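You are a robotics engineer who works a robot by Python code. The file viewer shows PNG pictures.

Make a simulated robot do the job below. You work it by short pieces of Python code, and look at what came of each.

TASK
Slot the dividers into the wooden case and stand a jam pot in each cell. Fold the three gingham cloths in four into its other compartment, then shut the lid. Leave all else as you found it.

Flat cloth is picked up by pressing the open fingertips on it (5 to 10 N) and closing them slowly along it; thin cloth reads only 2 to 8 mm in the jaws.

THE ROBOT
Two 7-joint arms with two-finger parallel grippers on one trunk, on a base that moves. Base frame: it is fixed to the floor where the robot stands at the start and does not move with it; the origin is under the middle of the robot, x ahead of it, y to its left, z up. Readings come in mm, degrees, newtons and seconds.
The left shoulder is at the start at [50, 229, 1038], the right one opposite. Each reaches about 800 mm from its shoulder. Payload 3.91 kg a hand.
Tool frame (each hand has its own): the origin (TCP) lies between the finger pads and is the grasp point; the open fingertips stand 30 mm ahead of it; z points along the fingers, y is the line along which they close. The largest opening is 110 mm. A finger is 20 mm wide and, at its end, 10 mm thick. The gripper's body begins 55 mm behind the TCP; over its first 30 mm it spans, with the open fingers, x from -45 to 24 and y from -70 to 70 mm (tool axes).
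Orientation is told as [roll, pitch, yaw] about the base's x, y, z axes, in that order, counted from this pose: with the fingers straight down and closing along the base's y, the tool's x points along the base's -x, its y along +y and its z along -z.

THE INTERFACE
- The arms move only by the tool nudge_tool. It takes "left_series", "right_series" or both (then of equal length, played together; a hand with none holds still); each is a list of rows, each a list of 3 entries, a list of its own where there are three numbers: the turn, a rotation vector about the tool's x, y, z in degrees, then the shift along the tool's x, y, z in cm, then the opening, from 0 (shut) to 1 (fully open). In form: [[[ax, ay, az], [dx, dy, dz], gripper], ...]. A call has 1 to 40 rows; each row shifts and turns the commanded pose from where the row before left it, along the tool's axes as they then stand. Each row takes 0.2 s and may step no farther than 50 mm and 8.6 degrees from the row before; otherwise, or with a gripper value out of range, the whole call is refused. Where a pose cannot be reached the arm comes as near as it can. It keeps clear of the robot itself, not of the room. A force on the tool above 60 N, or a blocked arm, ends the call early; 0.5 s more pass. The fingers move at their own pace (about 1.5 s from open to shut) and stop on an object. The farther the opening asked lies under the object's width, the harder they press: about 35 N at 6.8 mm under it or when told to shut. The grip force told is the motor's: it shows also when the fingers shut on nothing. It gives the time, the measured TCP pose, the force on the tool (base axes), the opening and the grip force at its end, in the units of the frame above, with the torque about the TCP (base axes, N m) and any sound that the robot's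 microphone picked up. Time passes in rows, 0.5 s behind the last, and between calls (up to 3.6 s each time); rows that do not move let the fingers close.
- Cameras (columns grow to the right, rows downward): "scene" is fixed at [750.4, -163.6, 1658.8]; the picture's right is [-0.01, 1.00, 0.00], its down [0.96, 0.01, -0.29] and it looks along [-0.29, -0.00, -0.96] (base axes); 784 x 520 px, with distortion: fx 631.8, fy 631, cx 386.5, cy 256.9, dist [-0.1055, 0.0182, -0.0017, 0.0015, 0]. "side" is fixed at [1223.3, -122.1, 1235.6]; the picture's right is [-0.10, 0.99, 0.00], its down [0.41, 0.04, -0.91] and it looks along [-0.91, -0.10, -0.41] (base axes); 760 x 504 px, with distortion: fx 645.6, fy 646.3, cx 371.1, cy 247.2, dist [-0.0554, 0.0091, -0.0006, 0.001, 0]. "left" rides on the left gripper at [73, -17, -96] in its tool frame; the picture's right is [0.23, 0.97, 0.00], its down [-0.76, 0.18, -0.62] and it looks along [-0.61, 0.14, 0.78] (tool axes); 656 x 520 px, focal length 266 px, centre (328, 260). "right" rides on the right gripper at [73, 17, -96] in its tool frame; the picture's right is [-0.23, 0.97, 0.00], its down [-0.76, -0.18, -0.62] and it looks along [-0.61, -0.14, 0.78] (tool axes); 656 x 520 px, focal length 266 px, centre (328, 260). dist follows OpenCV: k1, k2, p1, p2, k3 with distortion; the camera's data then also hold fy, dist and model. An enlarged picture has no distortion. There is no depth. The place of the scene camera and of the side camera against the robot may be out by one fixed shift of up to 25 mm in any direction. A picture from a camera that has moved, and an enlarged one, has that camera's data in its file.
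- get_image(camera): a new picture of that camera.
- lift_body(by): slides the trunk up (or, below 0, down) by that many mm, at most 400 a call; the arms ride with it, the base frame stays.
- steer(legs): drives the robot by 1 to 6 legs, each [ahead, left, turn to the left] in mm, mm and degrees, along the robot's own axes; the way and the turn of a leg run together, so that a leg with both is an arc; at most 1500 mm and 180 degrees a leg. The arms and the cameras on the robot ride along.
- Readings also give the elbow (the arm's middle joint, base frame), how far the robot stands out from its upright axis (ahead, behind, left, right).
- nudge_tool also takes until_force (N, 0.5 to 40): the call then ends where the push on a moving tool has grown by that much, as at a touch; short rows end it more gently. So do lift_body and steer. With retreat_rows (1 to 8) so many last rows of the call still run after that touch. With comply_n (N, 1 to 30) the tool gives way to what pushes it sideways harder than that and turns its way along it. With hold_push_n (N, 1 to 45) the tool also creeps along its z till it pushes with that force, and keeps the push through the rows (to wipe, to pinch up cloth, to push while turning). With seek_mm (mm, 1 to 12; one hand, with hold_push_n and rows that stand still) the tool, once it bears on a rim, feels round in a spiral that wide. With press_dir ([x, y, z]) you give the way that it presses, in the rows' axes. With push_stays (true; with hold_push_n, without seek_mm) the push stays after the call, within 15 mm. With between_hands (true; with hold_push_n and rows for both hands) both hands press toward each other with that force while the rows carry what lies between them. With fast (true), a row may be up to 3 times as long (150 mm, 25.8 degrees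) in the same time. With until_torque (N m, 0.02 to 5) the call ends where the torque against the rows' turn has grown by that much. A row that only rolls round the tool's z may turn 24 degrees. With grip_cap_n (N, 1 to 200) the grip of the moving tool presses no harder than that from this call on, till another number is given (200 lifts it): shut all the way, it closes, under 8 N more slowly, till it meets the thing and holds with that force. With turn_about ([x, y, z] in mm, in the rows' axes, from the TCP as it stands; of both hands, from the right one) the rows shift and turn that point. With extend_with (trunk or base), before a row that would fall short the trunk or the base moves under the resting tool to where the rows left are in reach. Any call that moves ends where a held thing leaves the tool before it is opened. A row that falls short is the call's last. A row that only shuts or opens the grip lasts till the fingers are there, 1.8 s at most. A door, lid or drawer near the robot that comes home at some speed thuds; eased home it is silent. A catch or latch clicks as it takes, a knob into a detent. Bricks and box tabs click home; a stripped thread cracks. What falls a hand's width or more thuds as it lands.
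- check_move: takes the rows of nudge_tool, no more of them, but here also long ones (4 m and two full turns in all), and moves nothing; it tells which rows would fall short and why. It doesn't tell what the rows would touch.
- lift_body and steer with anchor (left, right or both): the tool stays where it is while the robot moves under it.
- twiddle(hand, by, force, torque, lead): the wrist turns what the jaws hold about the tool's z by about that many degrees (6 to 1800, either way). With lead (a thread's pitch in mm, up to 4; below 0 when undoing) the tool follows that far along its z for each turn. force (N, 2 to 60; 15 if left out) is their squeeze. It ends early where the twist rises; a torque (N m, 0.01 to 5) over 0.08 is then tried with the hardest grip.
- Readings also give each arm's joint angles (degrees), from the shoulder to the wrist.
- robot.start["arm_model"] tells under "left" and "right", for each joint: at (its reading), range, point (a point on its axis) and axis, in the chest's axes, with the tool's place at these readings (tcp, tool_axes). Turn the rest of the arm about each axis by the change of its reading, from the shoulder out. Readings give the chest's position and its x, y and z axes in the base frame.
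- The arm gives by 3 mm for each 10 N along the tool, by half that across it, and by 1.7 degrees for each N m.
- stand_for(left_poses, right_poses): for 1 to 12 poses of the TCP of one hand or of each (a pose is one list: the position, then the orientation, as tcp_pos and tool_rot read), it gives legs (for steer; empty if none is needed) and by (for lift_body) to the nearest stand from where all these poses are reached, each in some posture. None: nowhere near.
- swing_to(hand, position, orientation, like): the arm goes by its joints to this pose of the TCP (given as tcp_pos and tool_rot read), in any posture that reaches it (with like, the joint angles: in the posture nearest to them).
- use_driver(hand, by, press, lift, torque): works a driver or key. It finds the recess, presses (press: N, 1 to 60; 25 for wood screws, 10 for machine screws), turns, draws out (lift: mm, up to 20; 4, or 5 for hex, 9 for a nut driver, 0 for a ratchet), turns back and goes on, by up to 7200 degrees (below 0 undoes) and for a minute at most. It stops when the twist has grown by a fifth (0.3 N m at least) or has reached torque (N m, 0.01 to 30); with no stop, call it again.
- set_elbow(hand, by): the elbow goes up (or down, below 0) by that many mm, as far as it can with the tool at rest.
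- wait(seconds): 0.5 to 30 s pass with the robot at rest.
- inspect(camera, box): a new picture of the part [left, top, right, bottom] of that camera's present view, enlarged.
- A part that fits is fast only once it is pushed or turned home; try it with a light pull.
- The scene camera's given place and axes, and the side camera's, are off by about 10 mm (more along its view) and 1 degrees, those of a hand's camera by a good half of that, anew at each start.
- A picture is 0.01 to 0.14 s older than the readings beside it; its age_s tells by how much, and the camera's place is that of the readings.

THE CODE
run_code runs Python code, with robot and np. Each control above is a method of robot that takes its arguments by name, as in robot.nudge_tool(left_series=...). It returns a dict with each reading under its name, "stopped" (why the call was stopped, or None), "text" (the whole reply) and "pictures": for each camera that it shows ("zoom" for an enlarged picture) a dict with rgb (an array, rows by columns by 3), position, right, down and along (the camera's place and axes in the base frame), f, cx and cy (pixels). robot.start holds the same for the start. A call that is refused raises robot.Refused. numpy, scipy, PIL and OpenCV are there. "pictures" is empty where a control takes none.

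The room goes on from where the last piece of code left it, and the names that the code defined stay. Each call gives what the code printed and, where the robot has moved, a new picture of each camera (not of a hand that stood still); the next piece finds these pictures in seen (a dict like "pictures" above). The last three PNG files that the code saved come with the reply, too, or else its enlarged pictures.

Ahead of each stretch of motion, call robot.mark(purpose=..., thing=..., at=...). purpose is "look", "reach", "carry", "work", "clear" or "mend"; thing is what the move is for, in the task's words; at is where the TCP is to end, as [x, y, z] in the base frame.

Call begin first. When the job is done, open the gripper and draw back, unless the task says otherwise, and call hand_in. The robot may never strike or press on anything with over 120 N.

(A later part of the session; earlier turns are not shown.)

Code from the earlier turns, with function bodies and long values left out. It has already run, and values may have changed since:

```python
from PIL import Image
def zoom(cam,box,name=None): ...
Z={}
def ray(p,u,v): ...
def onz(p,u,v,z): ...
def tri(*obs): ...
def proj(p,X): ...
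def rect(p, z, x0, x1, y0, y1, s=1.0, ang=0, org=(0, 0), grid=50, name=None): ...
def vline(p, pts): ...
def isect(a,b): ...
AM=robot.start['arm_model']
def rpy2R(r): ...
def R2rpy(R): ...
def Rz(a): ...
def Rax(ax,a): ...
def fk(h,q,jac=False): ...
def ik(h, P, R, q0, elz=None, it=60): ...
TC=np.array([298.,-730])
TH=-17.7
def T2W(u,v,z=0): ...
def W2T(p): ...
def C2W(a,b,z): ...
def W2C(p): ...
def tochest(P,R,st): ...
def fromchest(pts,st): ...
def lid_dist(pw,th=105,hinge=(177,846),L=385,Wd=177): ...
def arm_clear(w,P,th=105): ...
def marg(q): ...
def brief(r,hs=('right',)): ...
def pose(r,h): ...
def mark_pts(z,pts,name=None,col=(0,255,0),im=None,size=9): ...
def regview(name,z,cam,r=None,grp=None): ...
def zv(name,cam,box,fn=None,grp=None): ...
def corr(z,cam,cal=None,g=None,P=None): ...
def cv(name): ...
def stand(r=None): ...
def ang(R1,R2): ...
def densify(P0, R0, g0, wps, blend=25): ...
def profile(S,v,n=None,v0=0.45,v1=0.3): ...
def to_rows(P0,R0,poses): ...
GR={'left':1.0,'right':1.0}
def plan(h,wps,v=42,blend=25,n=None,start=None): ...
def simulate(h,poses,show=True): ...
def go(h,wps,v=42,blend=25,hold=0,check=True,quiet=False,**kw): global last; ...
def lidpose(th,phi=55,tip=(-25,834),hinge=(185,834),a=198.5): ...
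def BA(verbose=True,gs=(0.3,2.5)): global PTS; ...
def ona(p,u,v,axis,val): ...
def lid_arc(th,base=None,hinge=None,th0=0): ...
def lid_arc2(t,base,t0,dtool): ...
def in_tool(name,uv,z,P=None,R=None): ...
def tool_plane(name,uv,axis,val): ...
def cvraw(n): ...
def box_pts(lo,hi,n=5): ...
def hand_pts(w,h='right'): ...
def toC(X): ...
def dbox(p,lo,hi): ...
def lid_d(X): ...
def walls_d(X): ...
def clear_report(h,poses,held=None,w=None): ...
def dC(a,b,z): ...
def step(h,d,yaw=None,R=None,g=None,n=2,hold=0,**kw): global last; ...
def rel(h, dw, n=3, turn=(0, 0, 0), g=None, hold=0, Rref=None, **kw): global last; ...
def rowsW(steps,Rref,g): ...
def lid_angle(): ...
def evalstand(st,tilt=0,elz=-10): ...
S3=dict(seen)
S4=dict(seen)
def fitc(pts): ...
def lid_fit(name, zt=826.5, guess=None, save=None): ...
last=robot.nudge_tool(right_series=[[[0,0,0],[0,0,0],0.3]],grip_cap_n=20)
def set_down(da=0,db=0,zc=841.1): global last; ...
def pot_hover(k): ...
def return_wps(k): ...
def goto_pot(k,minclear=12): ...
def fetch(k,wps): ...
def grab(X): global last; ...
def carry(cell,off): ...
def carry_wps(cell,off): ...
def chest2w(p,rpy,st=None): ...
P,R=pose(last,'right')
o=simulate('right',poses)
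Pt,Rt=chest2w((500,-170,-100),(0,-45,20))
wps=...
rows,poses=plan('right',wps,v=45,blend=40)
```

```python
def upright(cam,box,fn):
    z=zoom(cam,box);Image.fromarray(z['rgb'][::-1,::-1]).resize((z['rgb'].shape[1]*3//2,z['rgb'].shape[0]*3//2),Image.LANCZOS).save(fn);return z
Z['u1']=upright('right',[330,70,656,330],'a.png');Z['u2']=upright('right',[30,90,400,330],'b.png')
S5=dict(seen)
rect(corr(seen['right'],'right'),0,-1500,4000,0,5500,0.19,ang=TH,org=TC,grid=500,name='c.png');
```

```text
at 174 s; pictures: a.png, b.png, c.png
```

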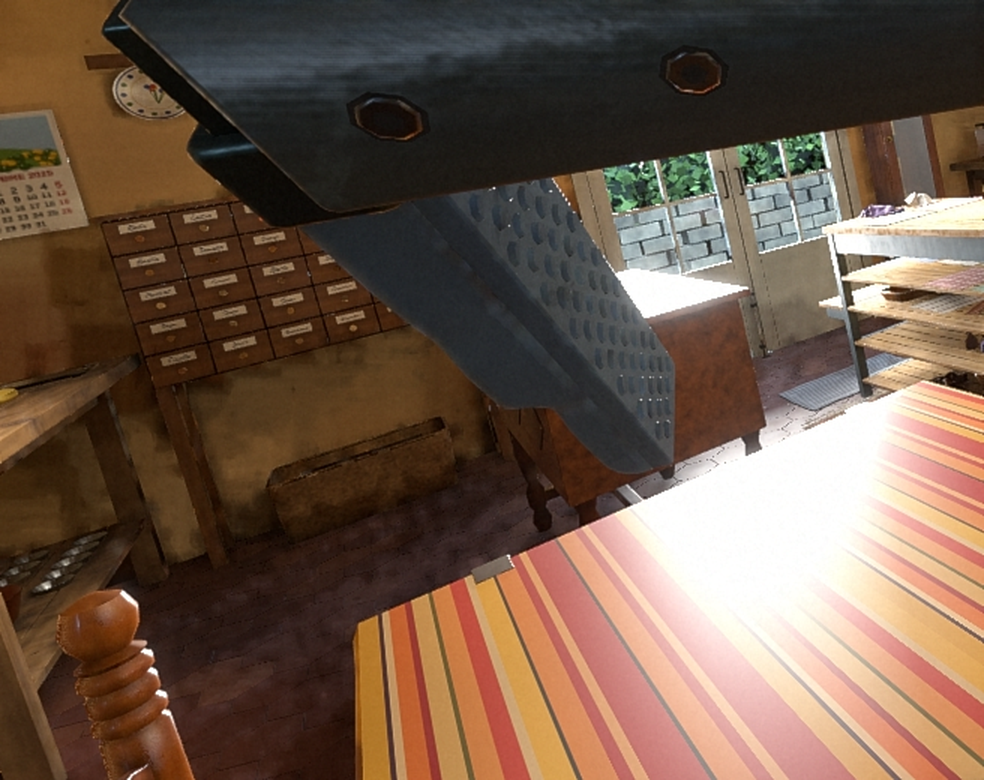

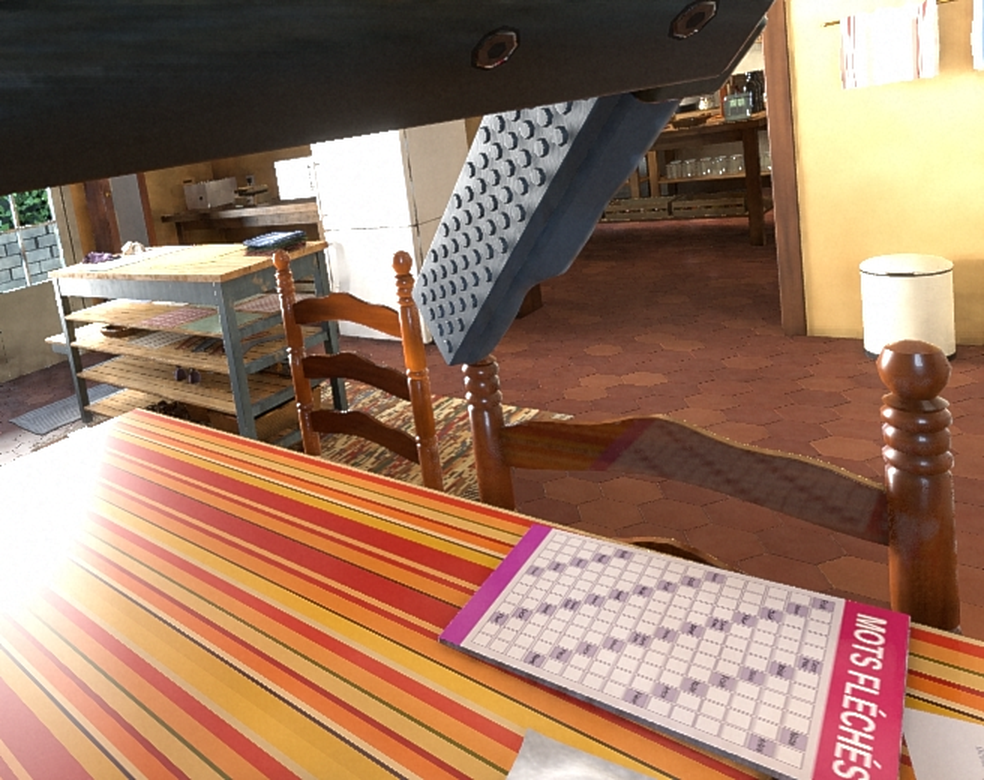

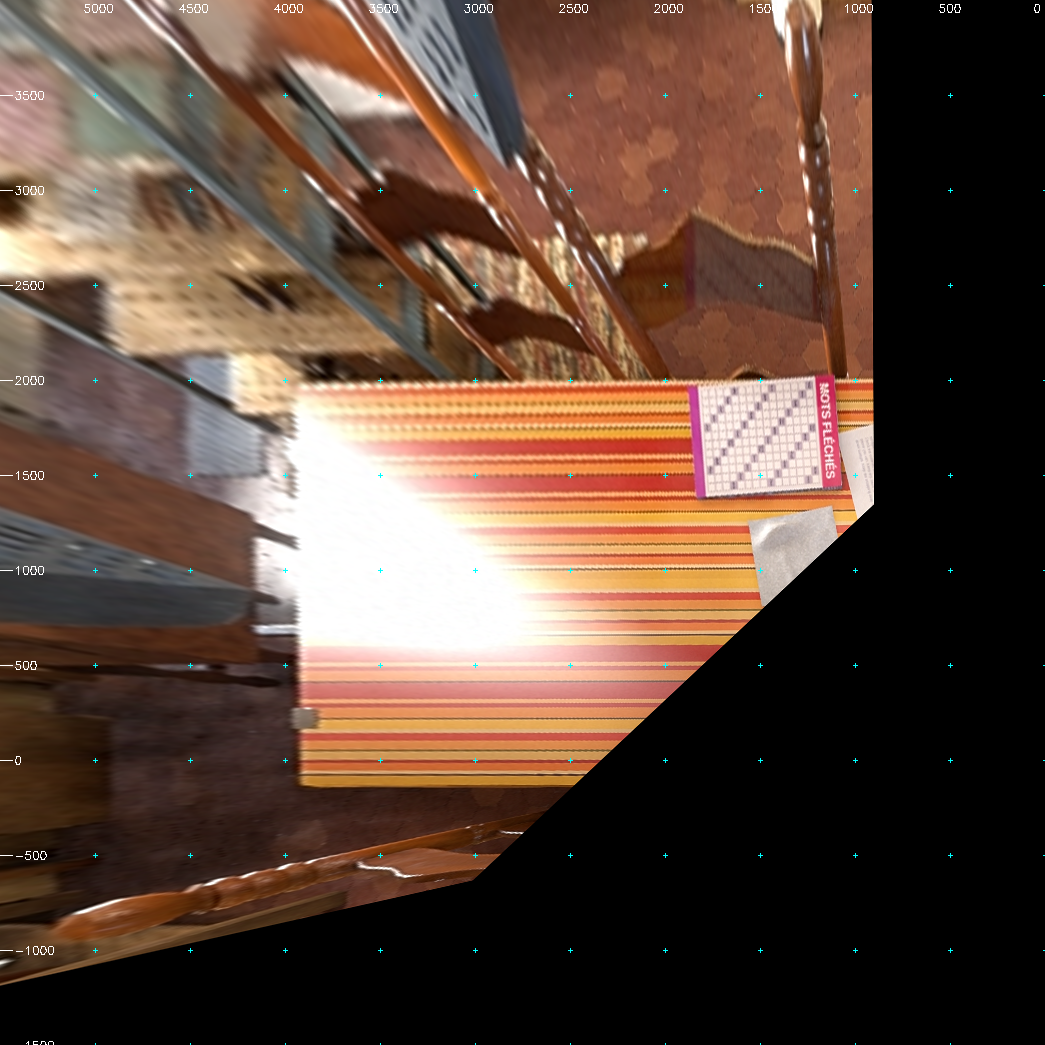

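```python
def legs_to(wT):
    x,y,hd=last['robot x, y, heading'];p=np.array([x,y]);legs=[]
    for u,v,hr in wT:
        q=T2W(u,v)[:2];h2=hr+TH;dth=(h2-hd+180)%360-180;t=np.radians(dth);d=Rz(-hd)[:2,:2]@(q-p)
        M=np.eye(2) if abs(t)<1e-6 else np.array([[np.sin(t),-(1-np.cos(t))],[1-np.cos(t),np.sin(t)]])/t
        l=np.linalg.solve(M,d);legs.append([float(l[0]),float(l[1]),float(dth)]);p=q;hd=h2
    return legs
def drive(wT,**kw):
    global last
    L=legs_to(wT);print(np.round(L));last=robot.steer(legs=L,**kw);brief(last,('right','left'));b=last['robot x, y, heading'];print('table frame',W2T(b),(b[2]-TH+180)%360-180)
robot.mark(purpose='reach',thing='the gingham cloths',at=[float(x) for x in T2W(400,140,900)])
drive([(-485,1130,45),(-485,1780,45),(-400,2180,40)])
```

```text
[[105. 353.   5.]
 [460. 460.   0.]
 [333. 238.  -5.]]
t=184.6 stopped=None base=[579.0, 1464.6, 21.5] chest=[580.5, 1464.0, 1273.4] out=[550.0, 300.0, 370.0, 540.0]
 right: P=[1109.5, 1487.9, 1177.6] rot=[0.4, -45.2, 41.2] F=[-0.4, 1.0, 0.0] M=[-0.1, -0.04, -0.08] w=109.2 g=0.0
   q=[81.6, 56.7, -72.5, 122.9, -120.9, 69.4, -131.5] elbow=[974.0, 1105.9, 1252.0] C=[-402.2 1837.3 1177.6]
 left: P=[953.3, 1650.4, 1292.4] rot=[0.3, -0.1, 21.8] F=[0.3, 0.1, 0.0] M=[-0.02, 0.05, 0.0] w=109.9 g=0.1
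   q=[108.2, 17.6, -74.8, 89.2, -71.9, 110.4, -102.4] elbow=[781.1, 1871.0, 1372.9] C=[-618.6 1900.3 1292.4]
  stops so far: 1
table frame [-399.5 2176.1] 39.19999999999999
at 185 s; pictures: scene, right, left, side
```

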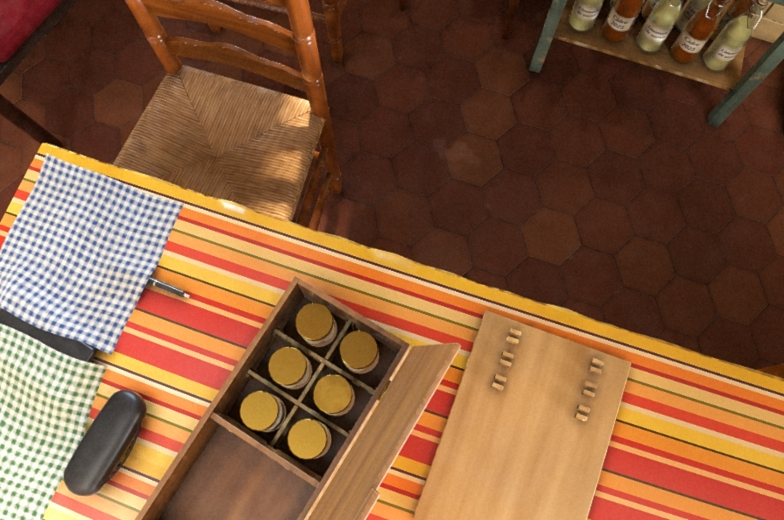

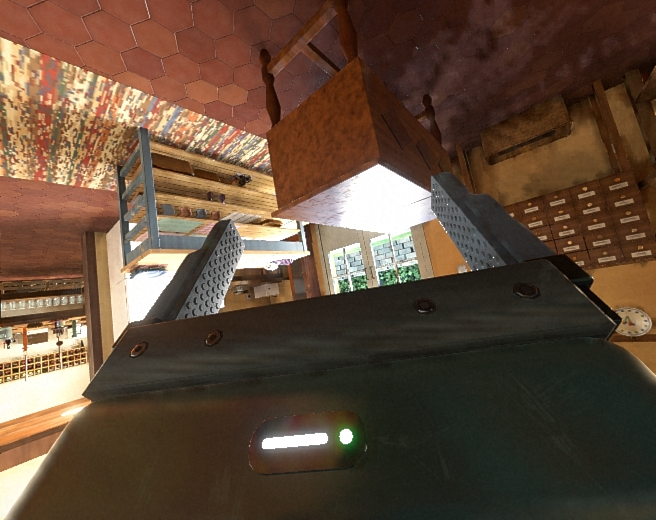

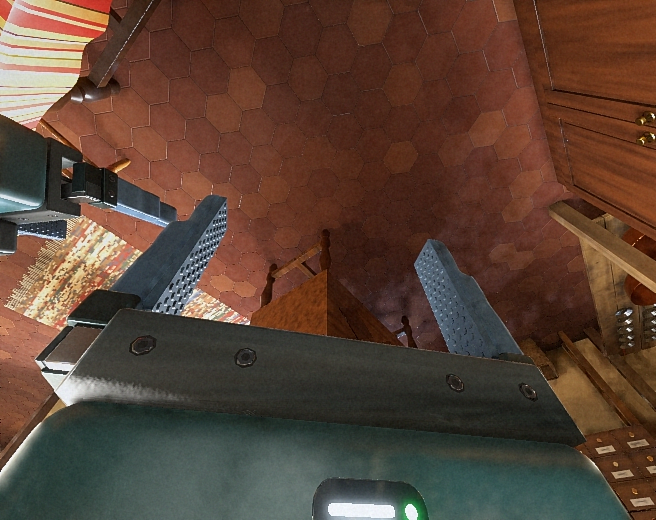

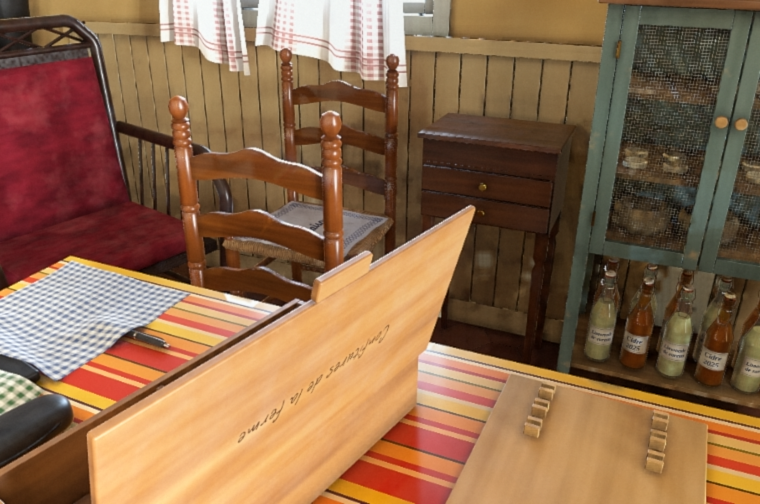

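```python
S6=dict(seen)
rect(corr(seen['left'],'left'),0,-1000,2800,1000,4200,0.27,ang=TH,org=TC,grid=250,name='a.png');
rect(corr(seen['right'],'right'),0,-1000,3500,1000,4500,0.24,ang=TH,org=TC,grid=250,name='b.png');
zv('ref_case','scene',[210,270,420,490],'c.png');zv('ref_cloth','scene',[0,130,260,520]);zv('ref_pen','scene',[0,230,230,420]);
```

```text
at 185 s; pictures: a.png, b.png, c.png
```

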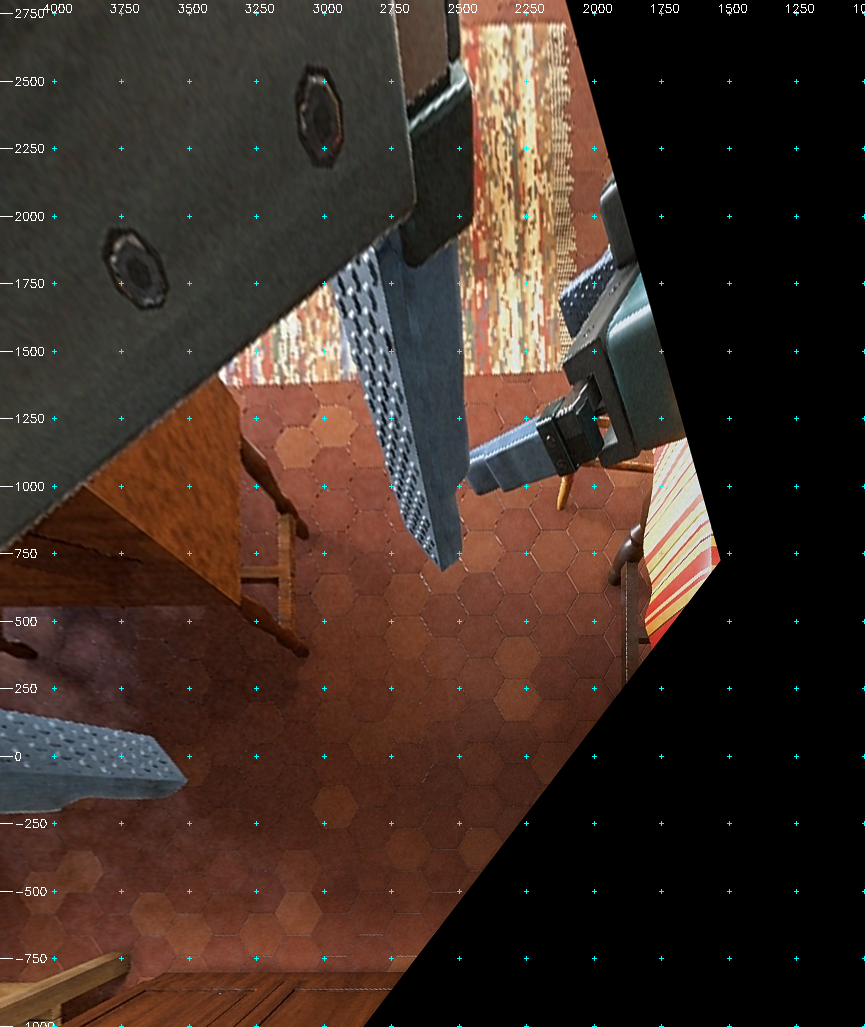

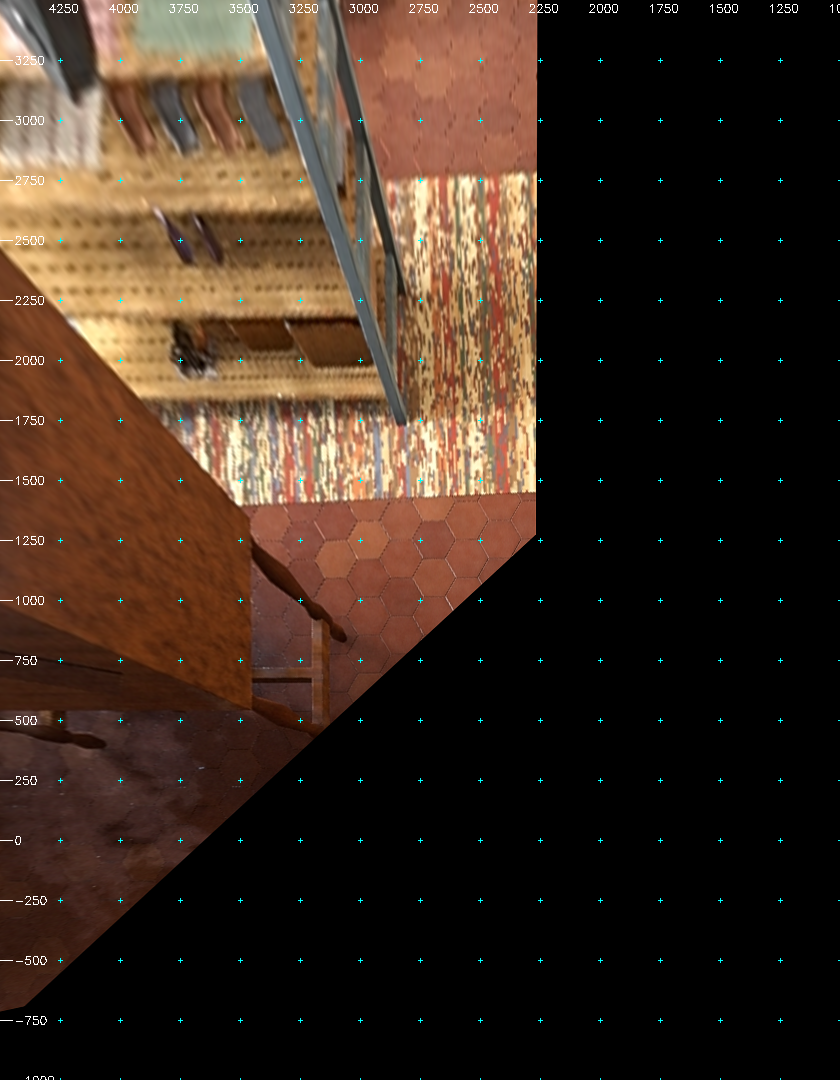

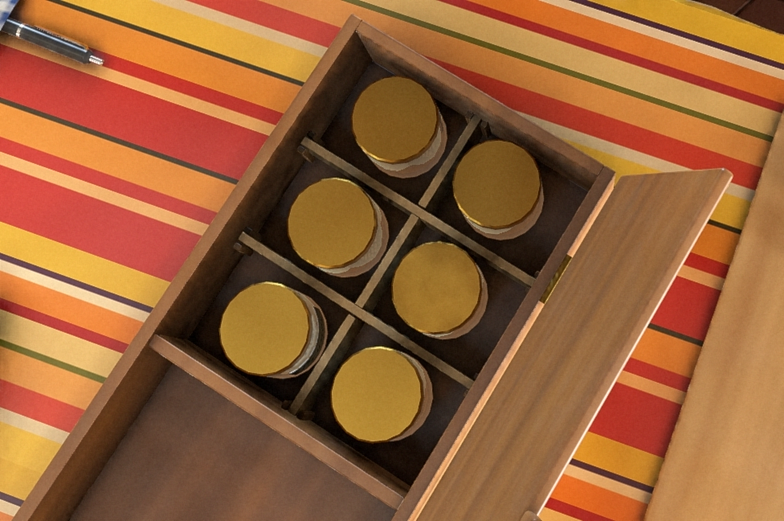

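```python
z=corr(Z['u2'],'right');Hh,Ww=z['rgb'].shape[:2]
for nm,(x,y) in dict(c3a=(281,252),c3b=(402,251),c2a=(480,352),c2b=(915,342)).items():
    u,v=Ww-1-x/1.5,Hh-1-y/1.5;print(nm,[W2T(onz(z,u,v,zz)) for zz in (975,990,1005)])
l=corr(S6['left'],'left');print('legs',[W2T(onz(l,*uv,0)) for uv in [(130,162),(118,90)]])
l=corr(S4['left'],'left');print('c2b',[W2T(onz(l,14,312,zz)) for zz in (960,975)], 'near chair',[W2T(onz(l,457,228,zz)) for zz in (960,975)])
l=corr(S3['left'],'left');print('c1',[W2T(onz(l,*uv,760)) for uv in [(85,262)]])
```

```text
c3a [array([1204.7, 1979.8]), array([1130.6, 1906.8]), array([1056.6, 1833.9])]
c3b [array([1199. , 1665.8]), array([1125.4, 1613.8]), array([1051.8, 1561.9])]
c2a [array([ 707.7, 1246.9]), array([ 666.9, 1223. ]), array([ 626.2, 1199. ])]
c2b [array([830. , 964.9]), array([781. , 959.9]), array([732.1, 954.8])]
legs [array([ 920.5, 2137.8]), array([ 659.8, 1944.7])]
c2b [array([812. , 966.8]), array([780.9, 968.9])] near chair [array([-113.2, 1378.7]), array([-111.8, 1366.4])]
c1 [array([819. , 783.3])]
at 185 s; pictures: none, as the robot has not moved
```

```python
drive([(-80,2480,10),(520,2560,-20),(1150,2540,-48),(1650,2200,-85),(1760,1700,-112)])
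```

```text
[[422. 145. -29.]
 [598. 134. -30.]
 [539. 339. -28.]
 [520. 329. -37.]
 [483. 184. -27.]]
t=199.3 stopped=None base=[2508.9, 387.7, -129.4] chest=[2508.2, 387.2, 1273.7] out=[550.0, 300.0, 370.0, 540.0]
 right: P=[2057.1, 109.5, 1177.7] rot=[0.4, -45.2, -109.7] F=[0.4, -0.1, -0.2] M=[0.0, 0.04, -0.03] w=109.2 g=0.2
   q=[81.6, 56.7, -72.5, 122.9, -120.8, 69.4, -131.5] elbow=[1990.0, 509.1, 1252.0] C=[1106.4 1114.7 1177.7]
 left: P=[2272.8, 43.5, 1292.6] rot=[0.3, -0.1, -129.1] F=[-0.2, 0.1, 0.0] M=[0.0, -0.05, 0.0] w=109.9 g=0.1
   q=[108.2, 17.6, -74.8, 89.2, -71.9, 110.4, -102.4] elbow=[2529.1, -64.9, 1373.0] C=[1326.3 1165.  1292.6]
  stops so far: 1
table frame [1766.4 1737. ] -111.7
at 199 s; pictures: scene, right, left, side
```

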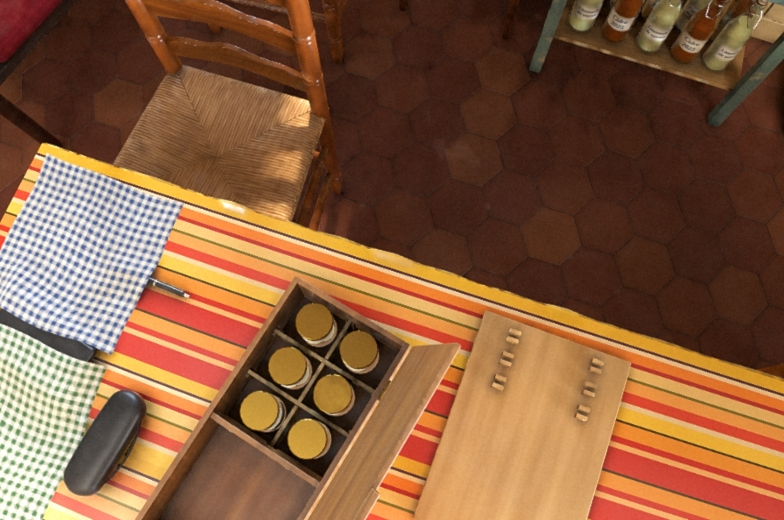

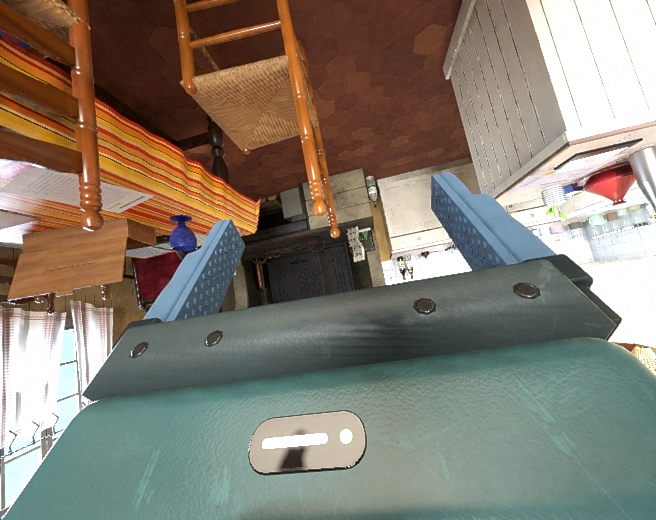

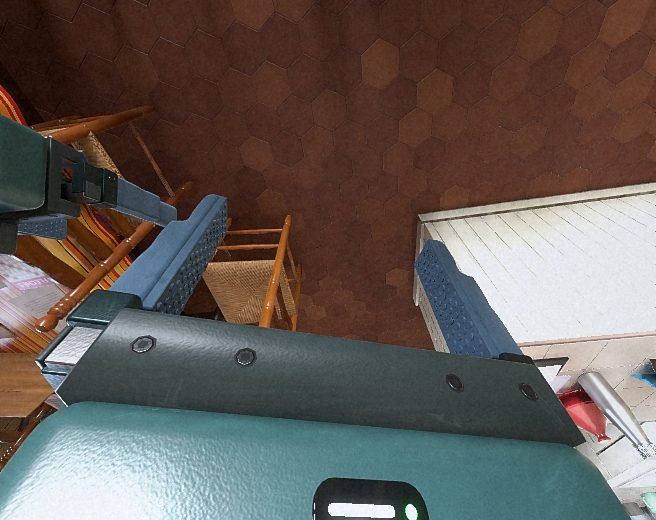

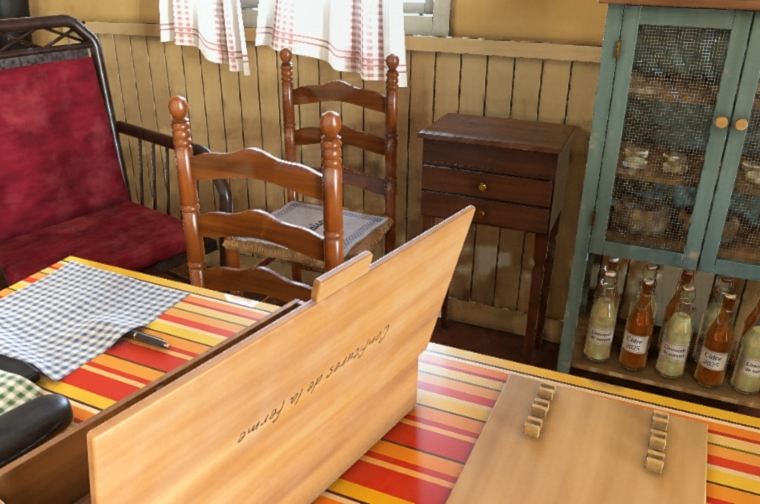

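```python
S7=dict(seen)
rect(corr(seen['left'],'left'),0,300,3200,-800,2000,0.3,ang=TH,org=TC,grid=250,name='a.png');
rect(corr(seen['right'],'right'),0,-300,3200,-2200,1300,0.26,ang=TH,org=TC,grid=250,name='b.png');
Z['u3']=upright('right',[120,100,480,320],'c.png')
l=corr(S7['left'],'left');print([W2T(onz(l,*uv,0)) for uv in [(289,216),(299,265),(229,220),(419,214),(415,303),(153,108),(191,184)]])
l=corr(S7['right'],'right');print([W2T(onz(l,*uv,975)) for uv in [(320,207),(335,232),(92,220)]],[W2T(onz(l,*uv,0)) for uv in [(445,75),(362,168),(383,178),(214,122)]])
```

```text
[array([1324.9,  704.8]), array([1304.1,  334.8]), array([968.1, 731.7]), array([2077.8,  604.7]), array([2093.8, -159.3]), array([ 841.7, 1337.6]), array([847.7, 972.8])]
[array([1332.1,  796.3]), array([1320.9,  477.6]), array([ 909.4, 1028.6])] [array([2086.2, -174.7]), array([ 1510.6, -1177.5]), array([ 1732.6, -1569.3]), array([621.3,   5.8])]
at 199 s; pictures: a.png, b.png, c.png
```

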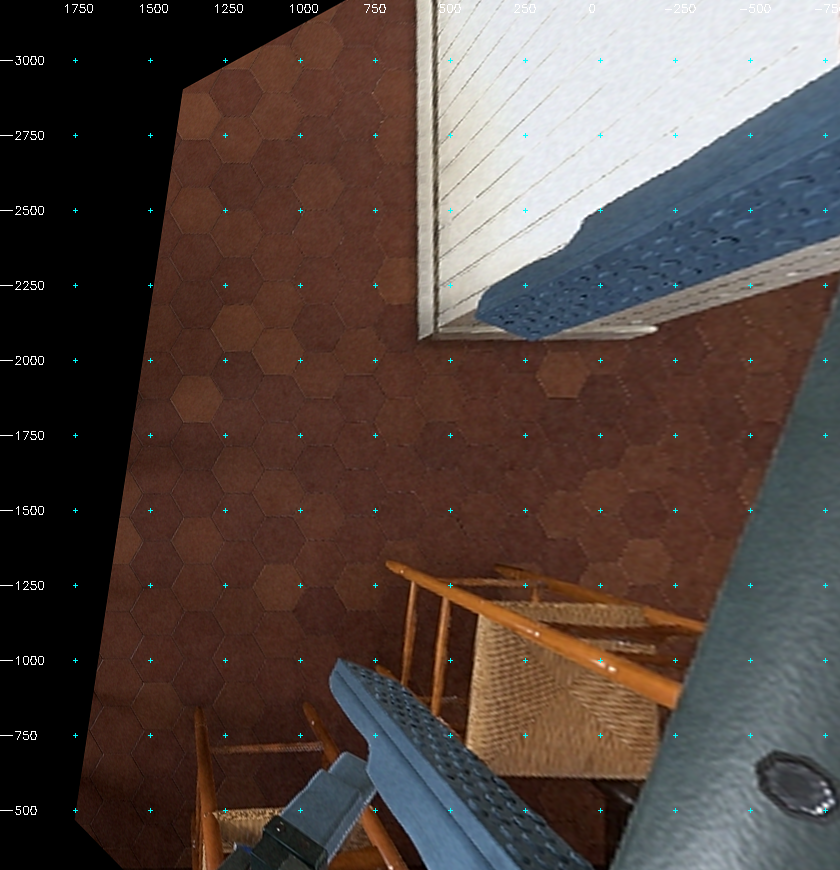

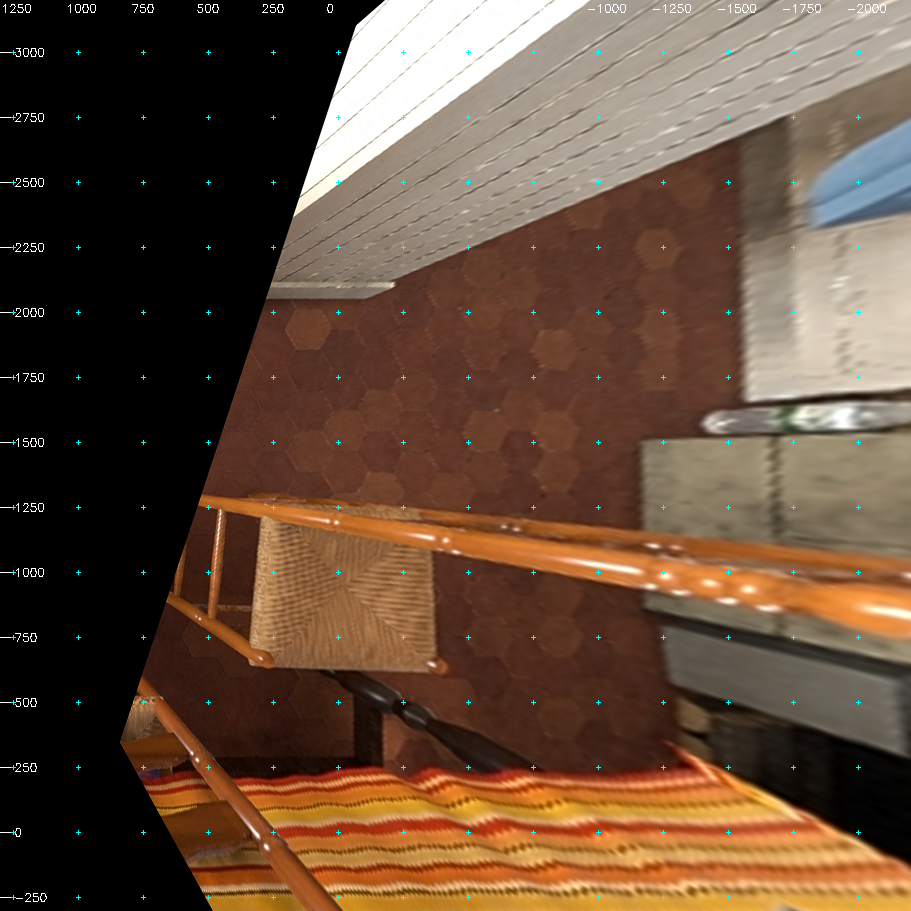

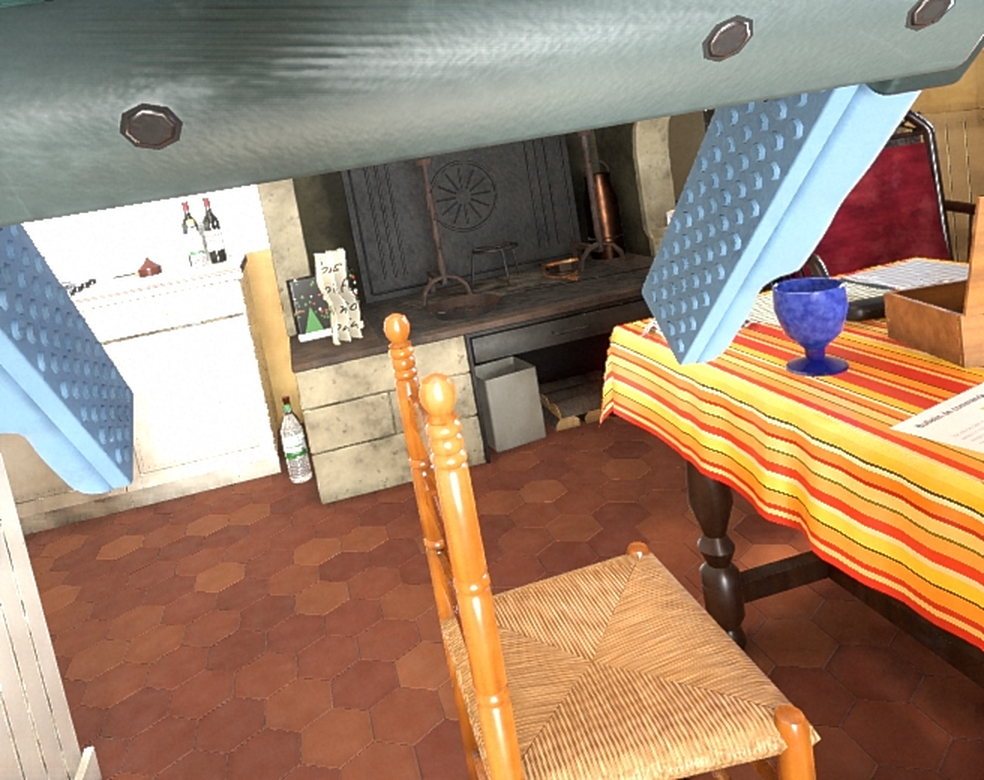

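```python
drive([(1700,1050,-115),(1695,200,-120),(1470,-300,-165),(1000,-520,-215)])
```

```text
[[657. 211.  -3.]
 [757. 388.  -5.]
 [496. 267. -45.]
 [438. 308. -50.]]
t=213.1 stopped=None base=[1092.3, -1506.1, 126.8] chest=[1093.1, -1504.0, 1273.5] out=[550.0, 300.0, 370.0, 540.0]
 right: P=[930.1, -1000.3, 1177.2] rot=[0.4, -45.2, 146.6] F=[0.0, -0.3, -0.1] M=[0.03, 0.0, -0.02] w=109.2 g=0.1
   q=[81.6, 56.7, -72.5, 122.9, -120.9, 69.4, -131.5] elbow=[1335.1, -1030.0, 1252.0] C=[ 682.6 -409.2 1177.2]
 left: P=[815.0, -1194.1, 1291.9] rot=[0.3, 0.0, 127.2] F=[-0.4, -0.1, 0.0] M=[0.01, -0.06, 0.0] w=109.9 g=0.1
   q=[108.2, 17.6, -74.8, 89.2, -71.9, 110.4, -102.4] elbow=[649.1, -1418.1, 1373.1] C=[ 679.5 -634.6 1291.9]
  stops so far: 1
table frame [ 992.7 -497.9] 144.5
at 213 s; pictures: scene, right, left, side
```

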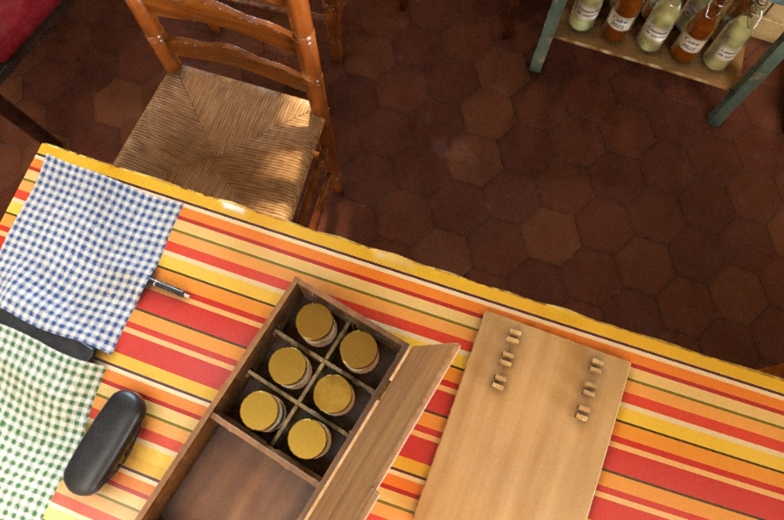

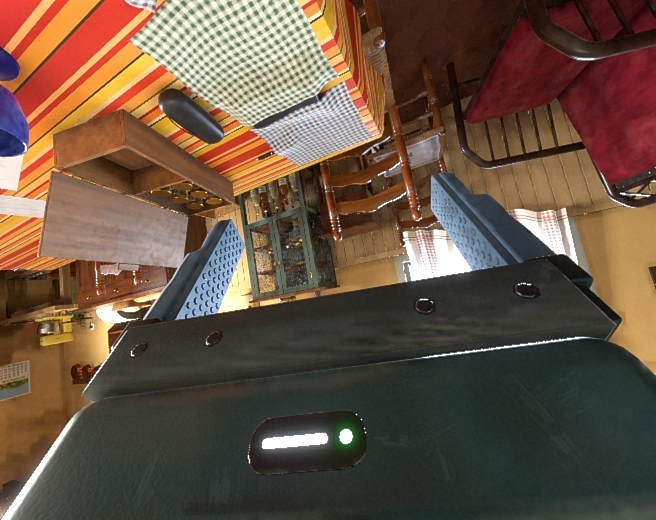

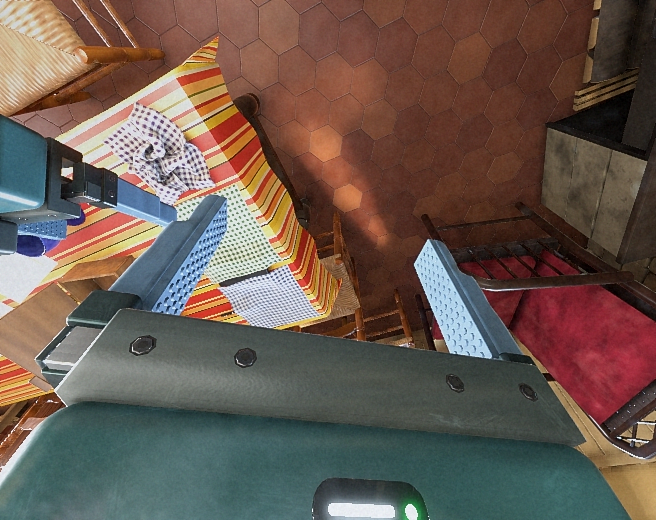

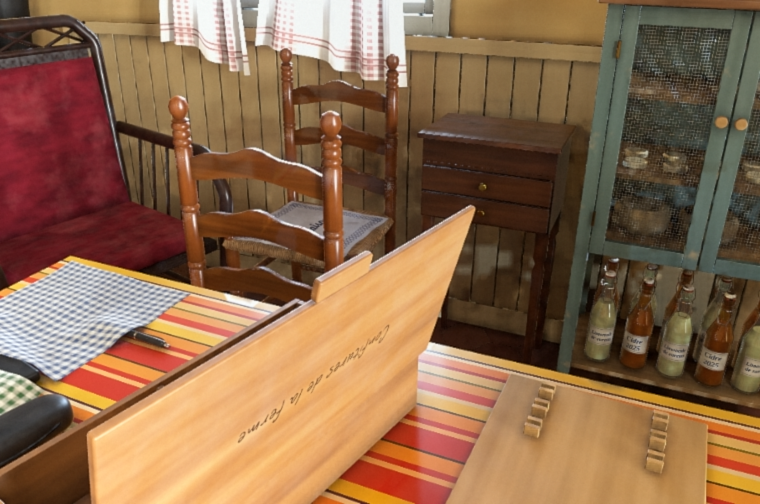

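```python
S8=dict(seen)
zv('l8a','left',[95,90,225,215],'a.png')
zv('r8c','right',[120,0,400,190]);zv('l8b','left',[90,30,350,340])
ZT=759
im1=rect(cvraw('l8b'),ZT,-50,830,-120,450,1.1,ang=TH,org=TC,grid=50);im2=rect(cvraw('r8c'),ZT,-50,830,-120,450,1.1,ang=TH,org=TC,grid=50)
Image.fromarray(np.hstack([im1,im2])).save('b.png')
l=corr(S8['left'],'left');print('bench',[W2T(onz(l,*uv,0)) for uv in [(425,215),(520,205),(548,123)]],'table legs',[W2T(onz(l,*uv,0)) for uv in [(250,103),(302,205)]])
```

```text
bench [array([-198.5, -562.9]), array([ -339.9, -1076.5]), array([   73.1, -1185. ])] table legs [array([675.3,  74.8]), array([131.4,  74.9])]
at 213 s; pictures: a.png, b.png
```

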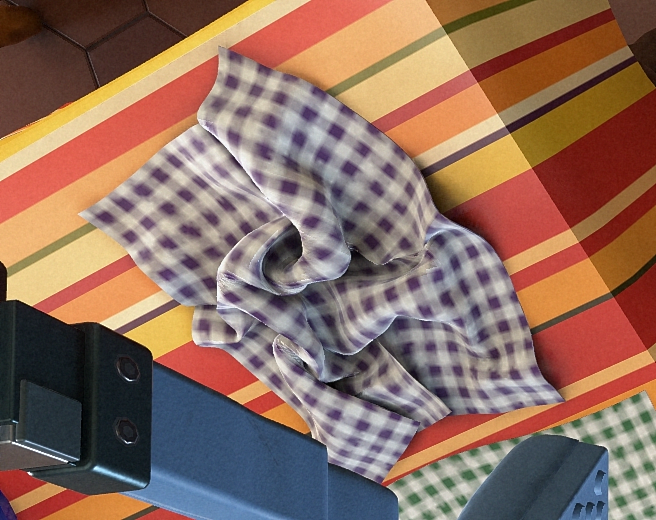

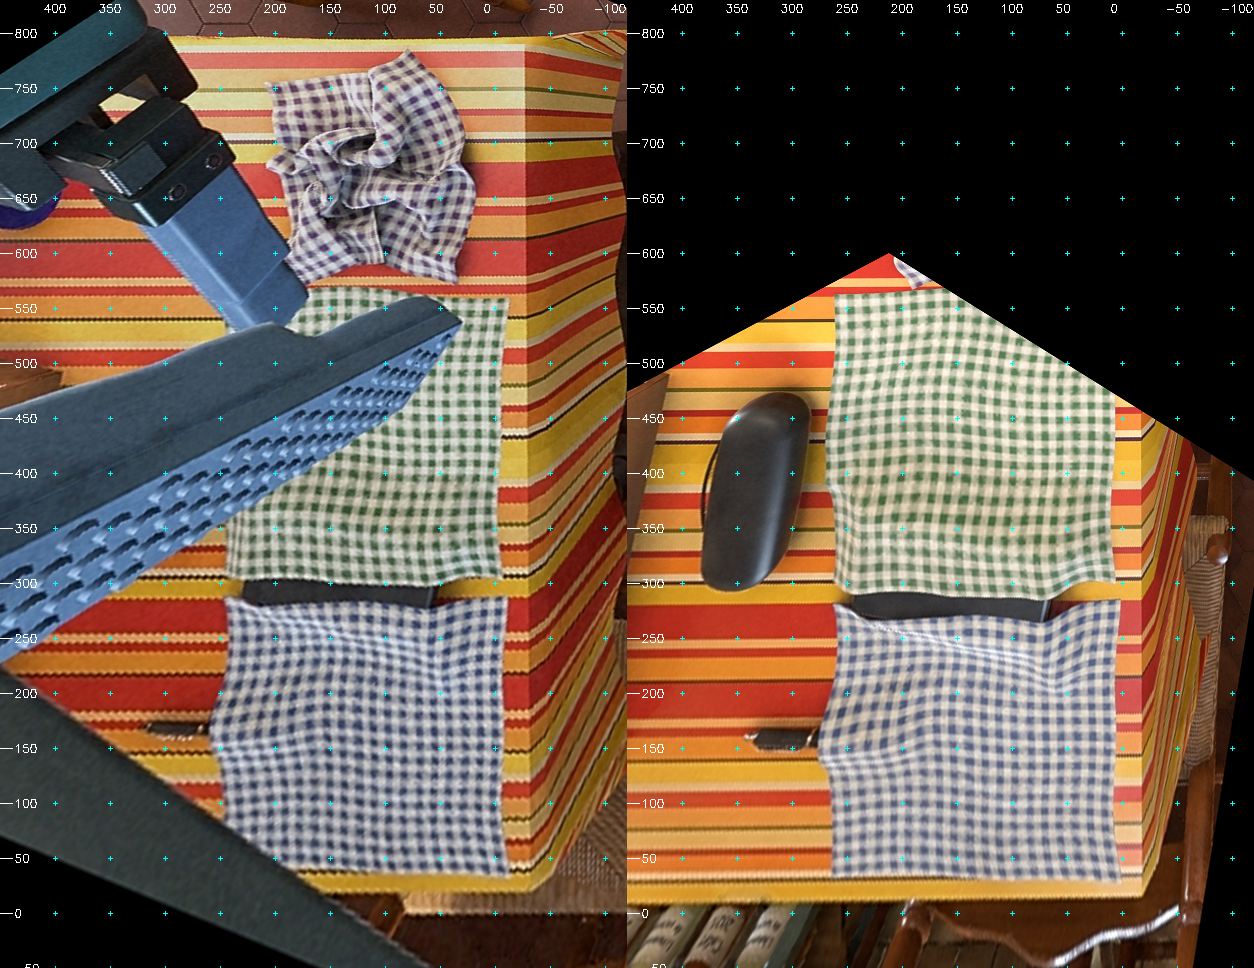

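```python
print(AM['right']['range'],AM['left']['range'])
s=robot.get_image(camera='scene')['pictures']['scene'];Image.fromarray(s['rgb']).save('s.png')
s2=robot.get_image(camera='side')['pictures']['side'];Image.fromarray(s2['rgb']).save('s2.png')
s3=robot.get_image(camera='right')['pictures']['right'];Image.fromarray(s3['rgb']).save('s3.png')
```

```text
[[-66.0, 170.0], [-23.0, 147.0], [-147.0, 147.0], [2.0, 144.0], [-164.0, 164.0], [-115.0, 115.0], [-172.0, 172.0]] [[-66.0, 170.0], [-23.0, 147.0], [-147.0, 147.0], [2.0, 144.0], [-164.0, 164.0], [-115.0, 115.0], [-172.0, 172.0]]
(p, z, x0, x1, y0, y1, s=1.0, ang=0, org=(0, 0), grid=50, name=None)
at 213 s; pictures: s.png, s2.png, s3.png
```

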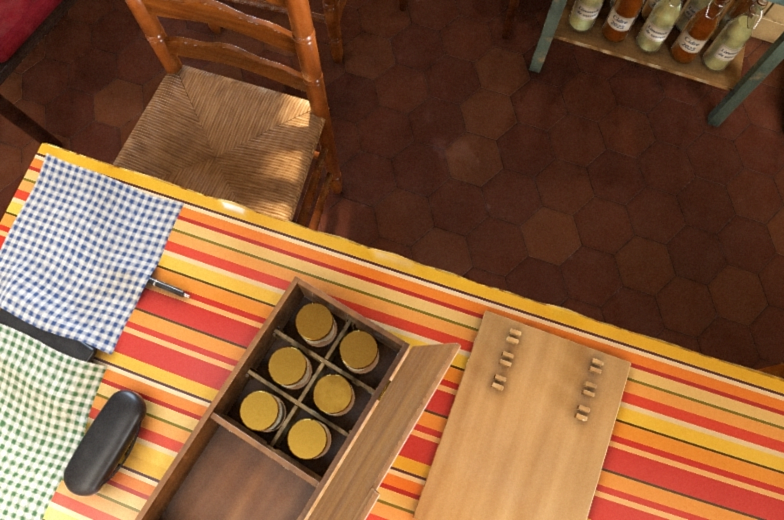

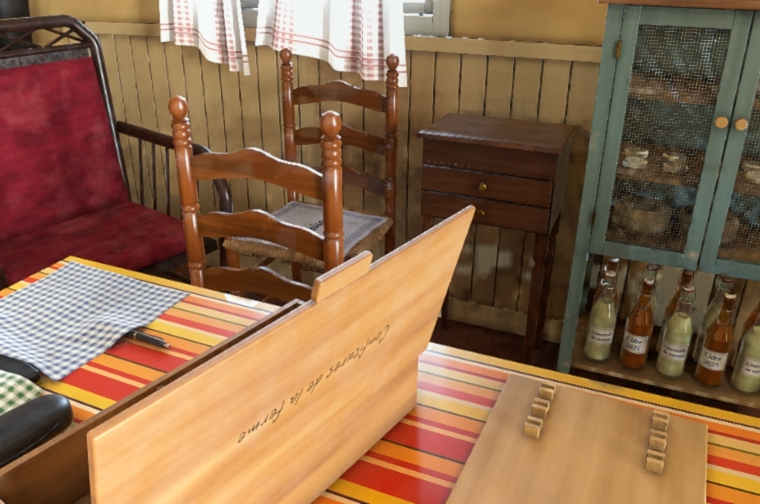

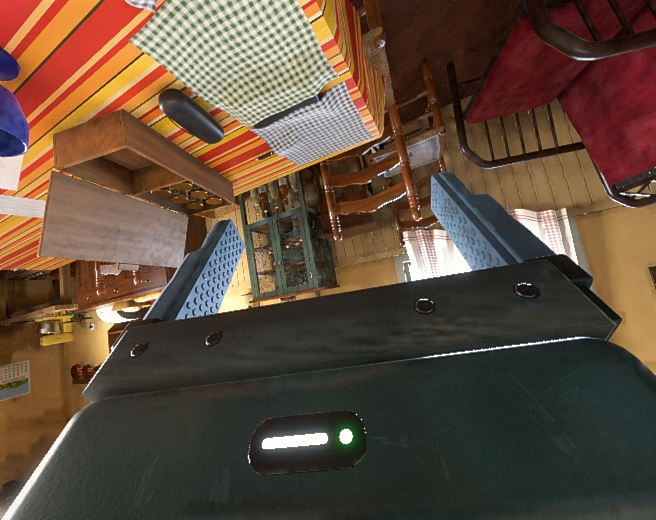

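```python
s4=robot.get_image(camera='left')['pictures']['left'];Image.fromarray(s4['rgb']).save('s4.png')
z=upright('right',[100,0,400,200],'z1.png')
print(z['rgb'].shape)
```

```text
(520, 656, 3)
at 213 s; pictures: s4.png, z1.png
```

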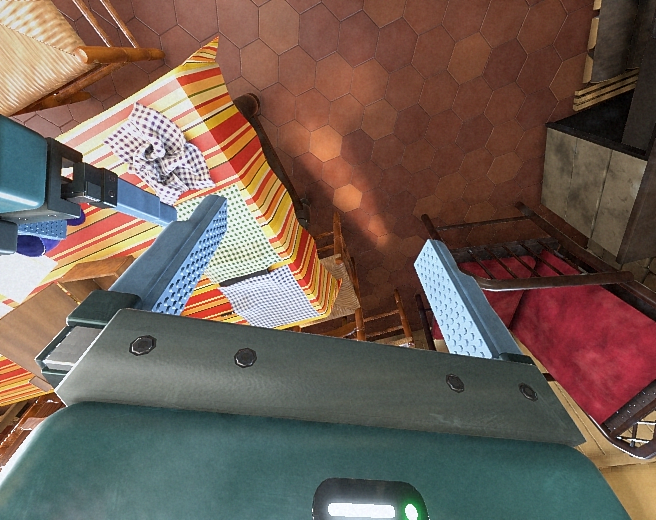

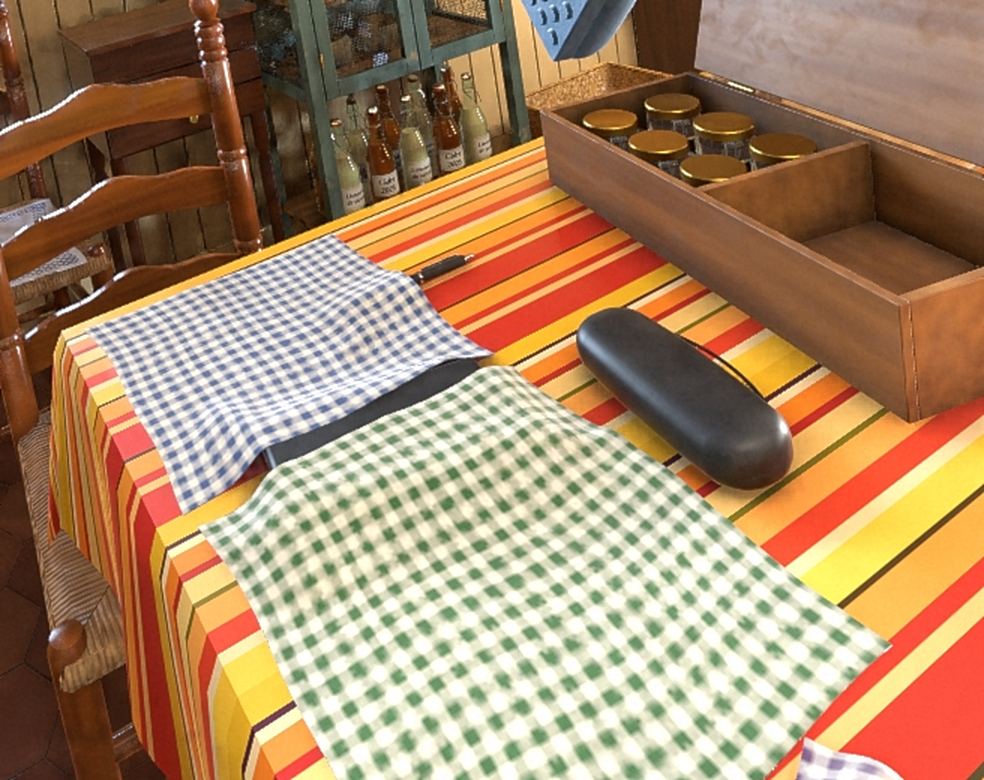

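```python
robot.mark(purpose='reach',thing='the green gingham cloth',at=[float(x) for x in T2W(506,126,790)])
drive([(425,-352,90)])
```

```text
[[405. 455. -54.]]
t=217.9 stopped=None base=[597.6, -1195.1, 72.6] chest=[597.5, -1196.3, 1273.5] out=[550.0, 300.0, 370.0, 540.0]
 right: P=[911.0, -769.8, 1177.2] rot=[0.4, -45.2, 92.3] F=[-0.4, -0.1, 0.1] M=[-0.01, -0.04, -0.05] w=109.2 g=0.0
   q=[81.6, 56.7, -72.5, 122.9, -120.9, 69.4, -131.5] elbow=[1123.9, -1116.1, 1252.0] C=[ 551.2 -218.9 1177.2]
 left: P=[686.6, -789.5, 1291.9] rot=[0.3, 0.0, 72.9] F=[-0.2, 0.2, -0.4] M=[-0.03, -0.02, 0.01] w=109.9 g=0.0
   q=[108.2, 17.6, -74.8, 89.2, -71.9, 110.4, -102.4] elbow=[408.0, -785.9, 1373.0] C=[ 366.5 -347.8 1291.9]
  stops so far: 1 | cut short: leg 1
table frame [ 426.8 -352. ] 90.30000000000001
at 218 s; pictures: scene, right, left, side
```

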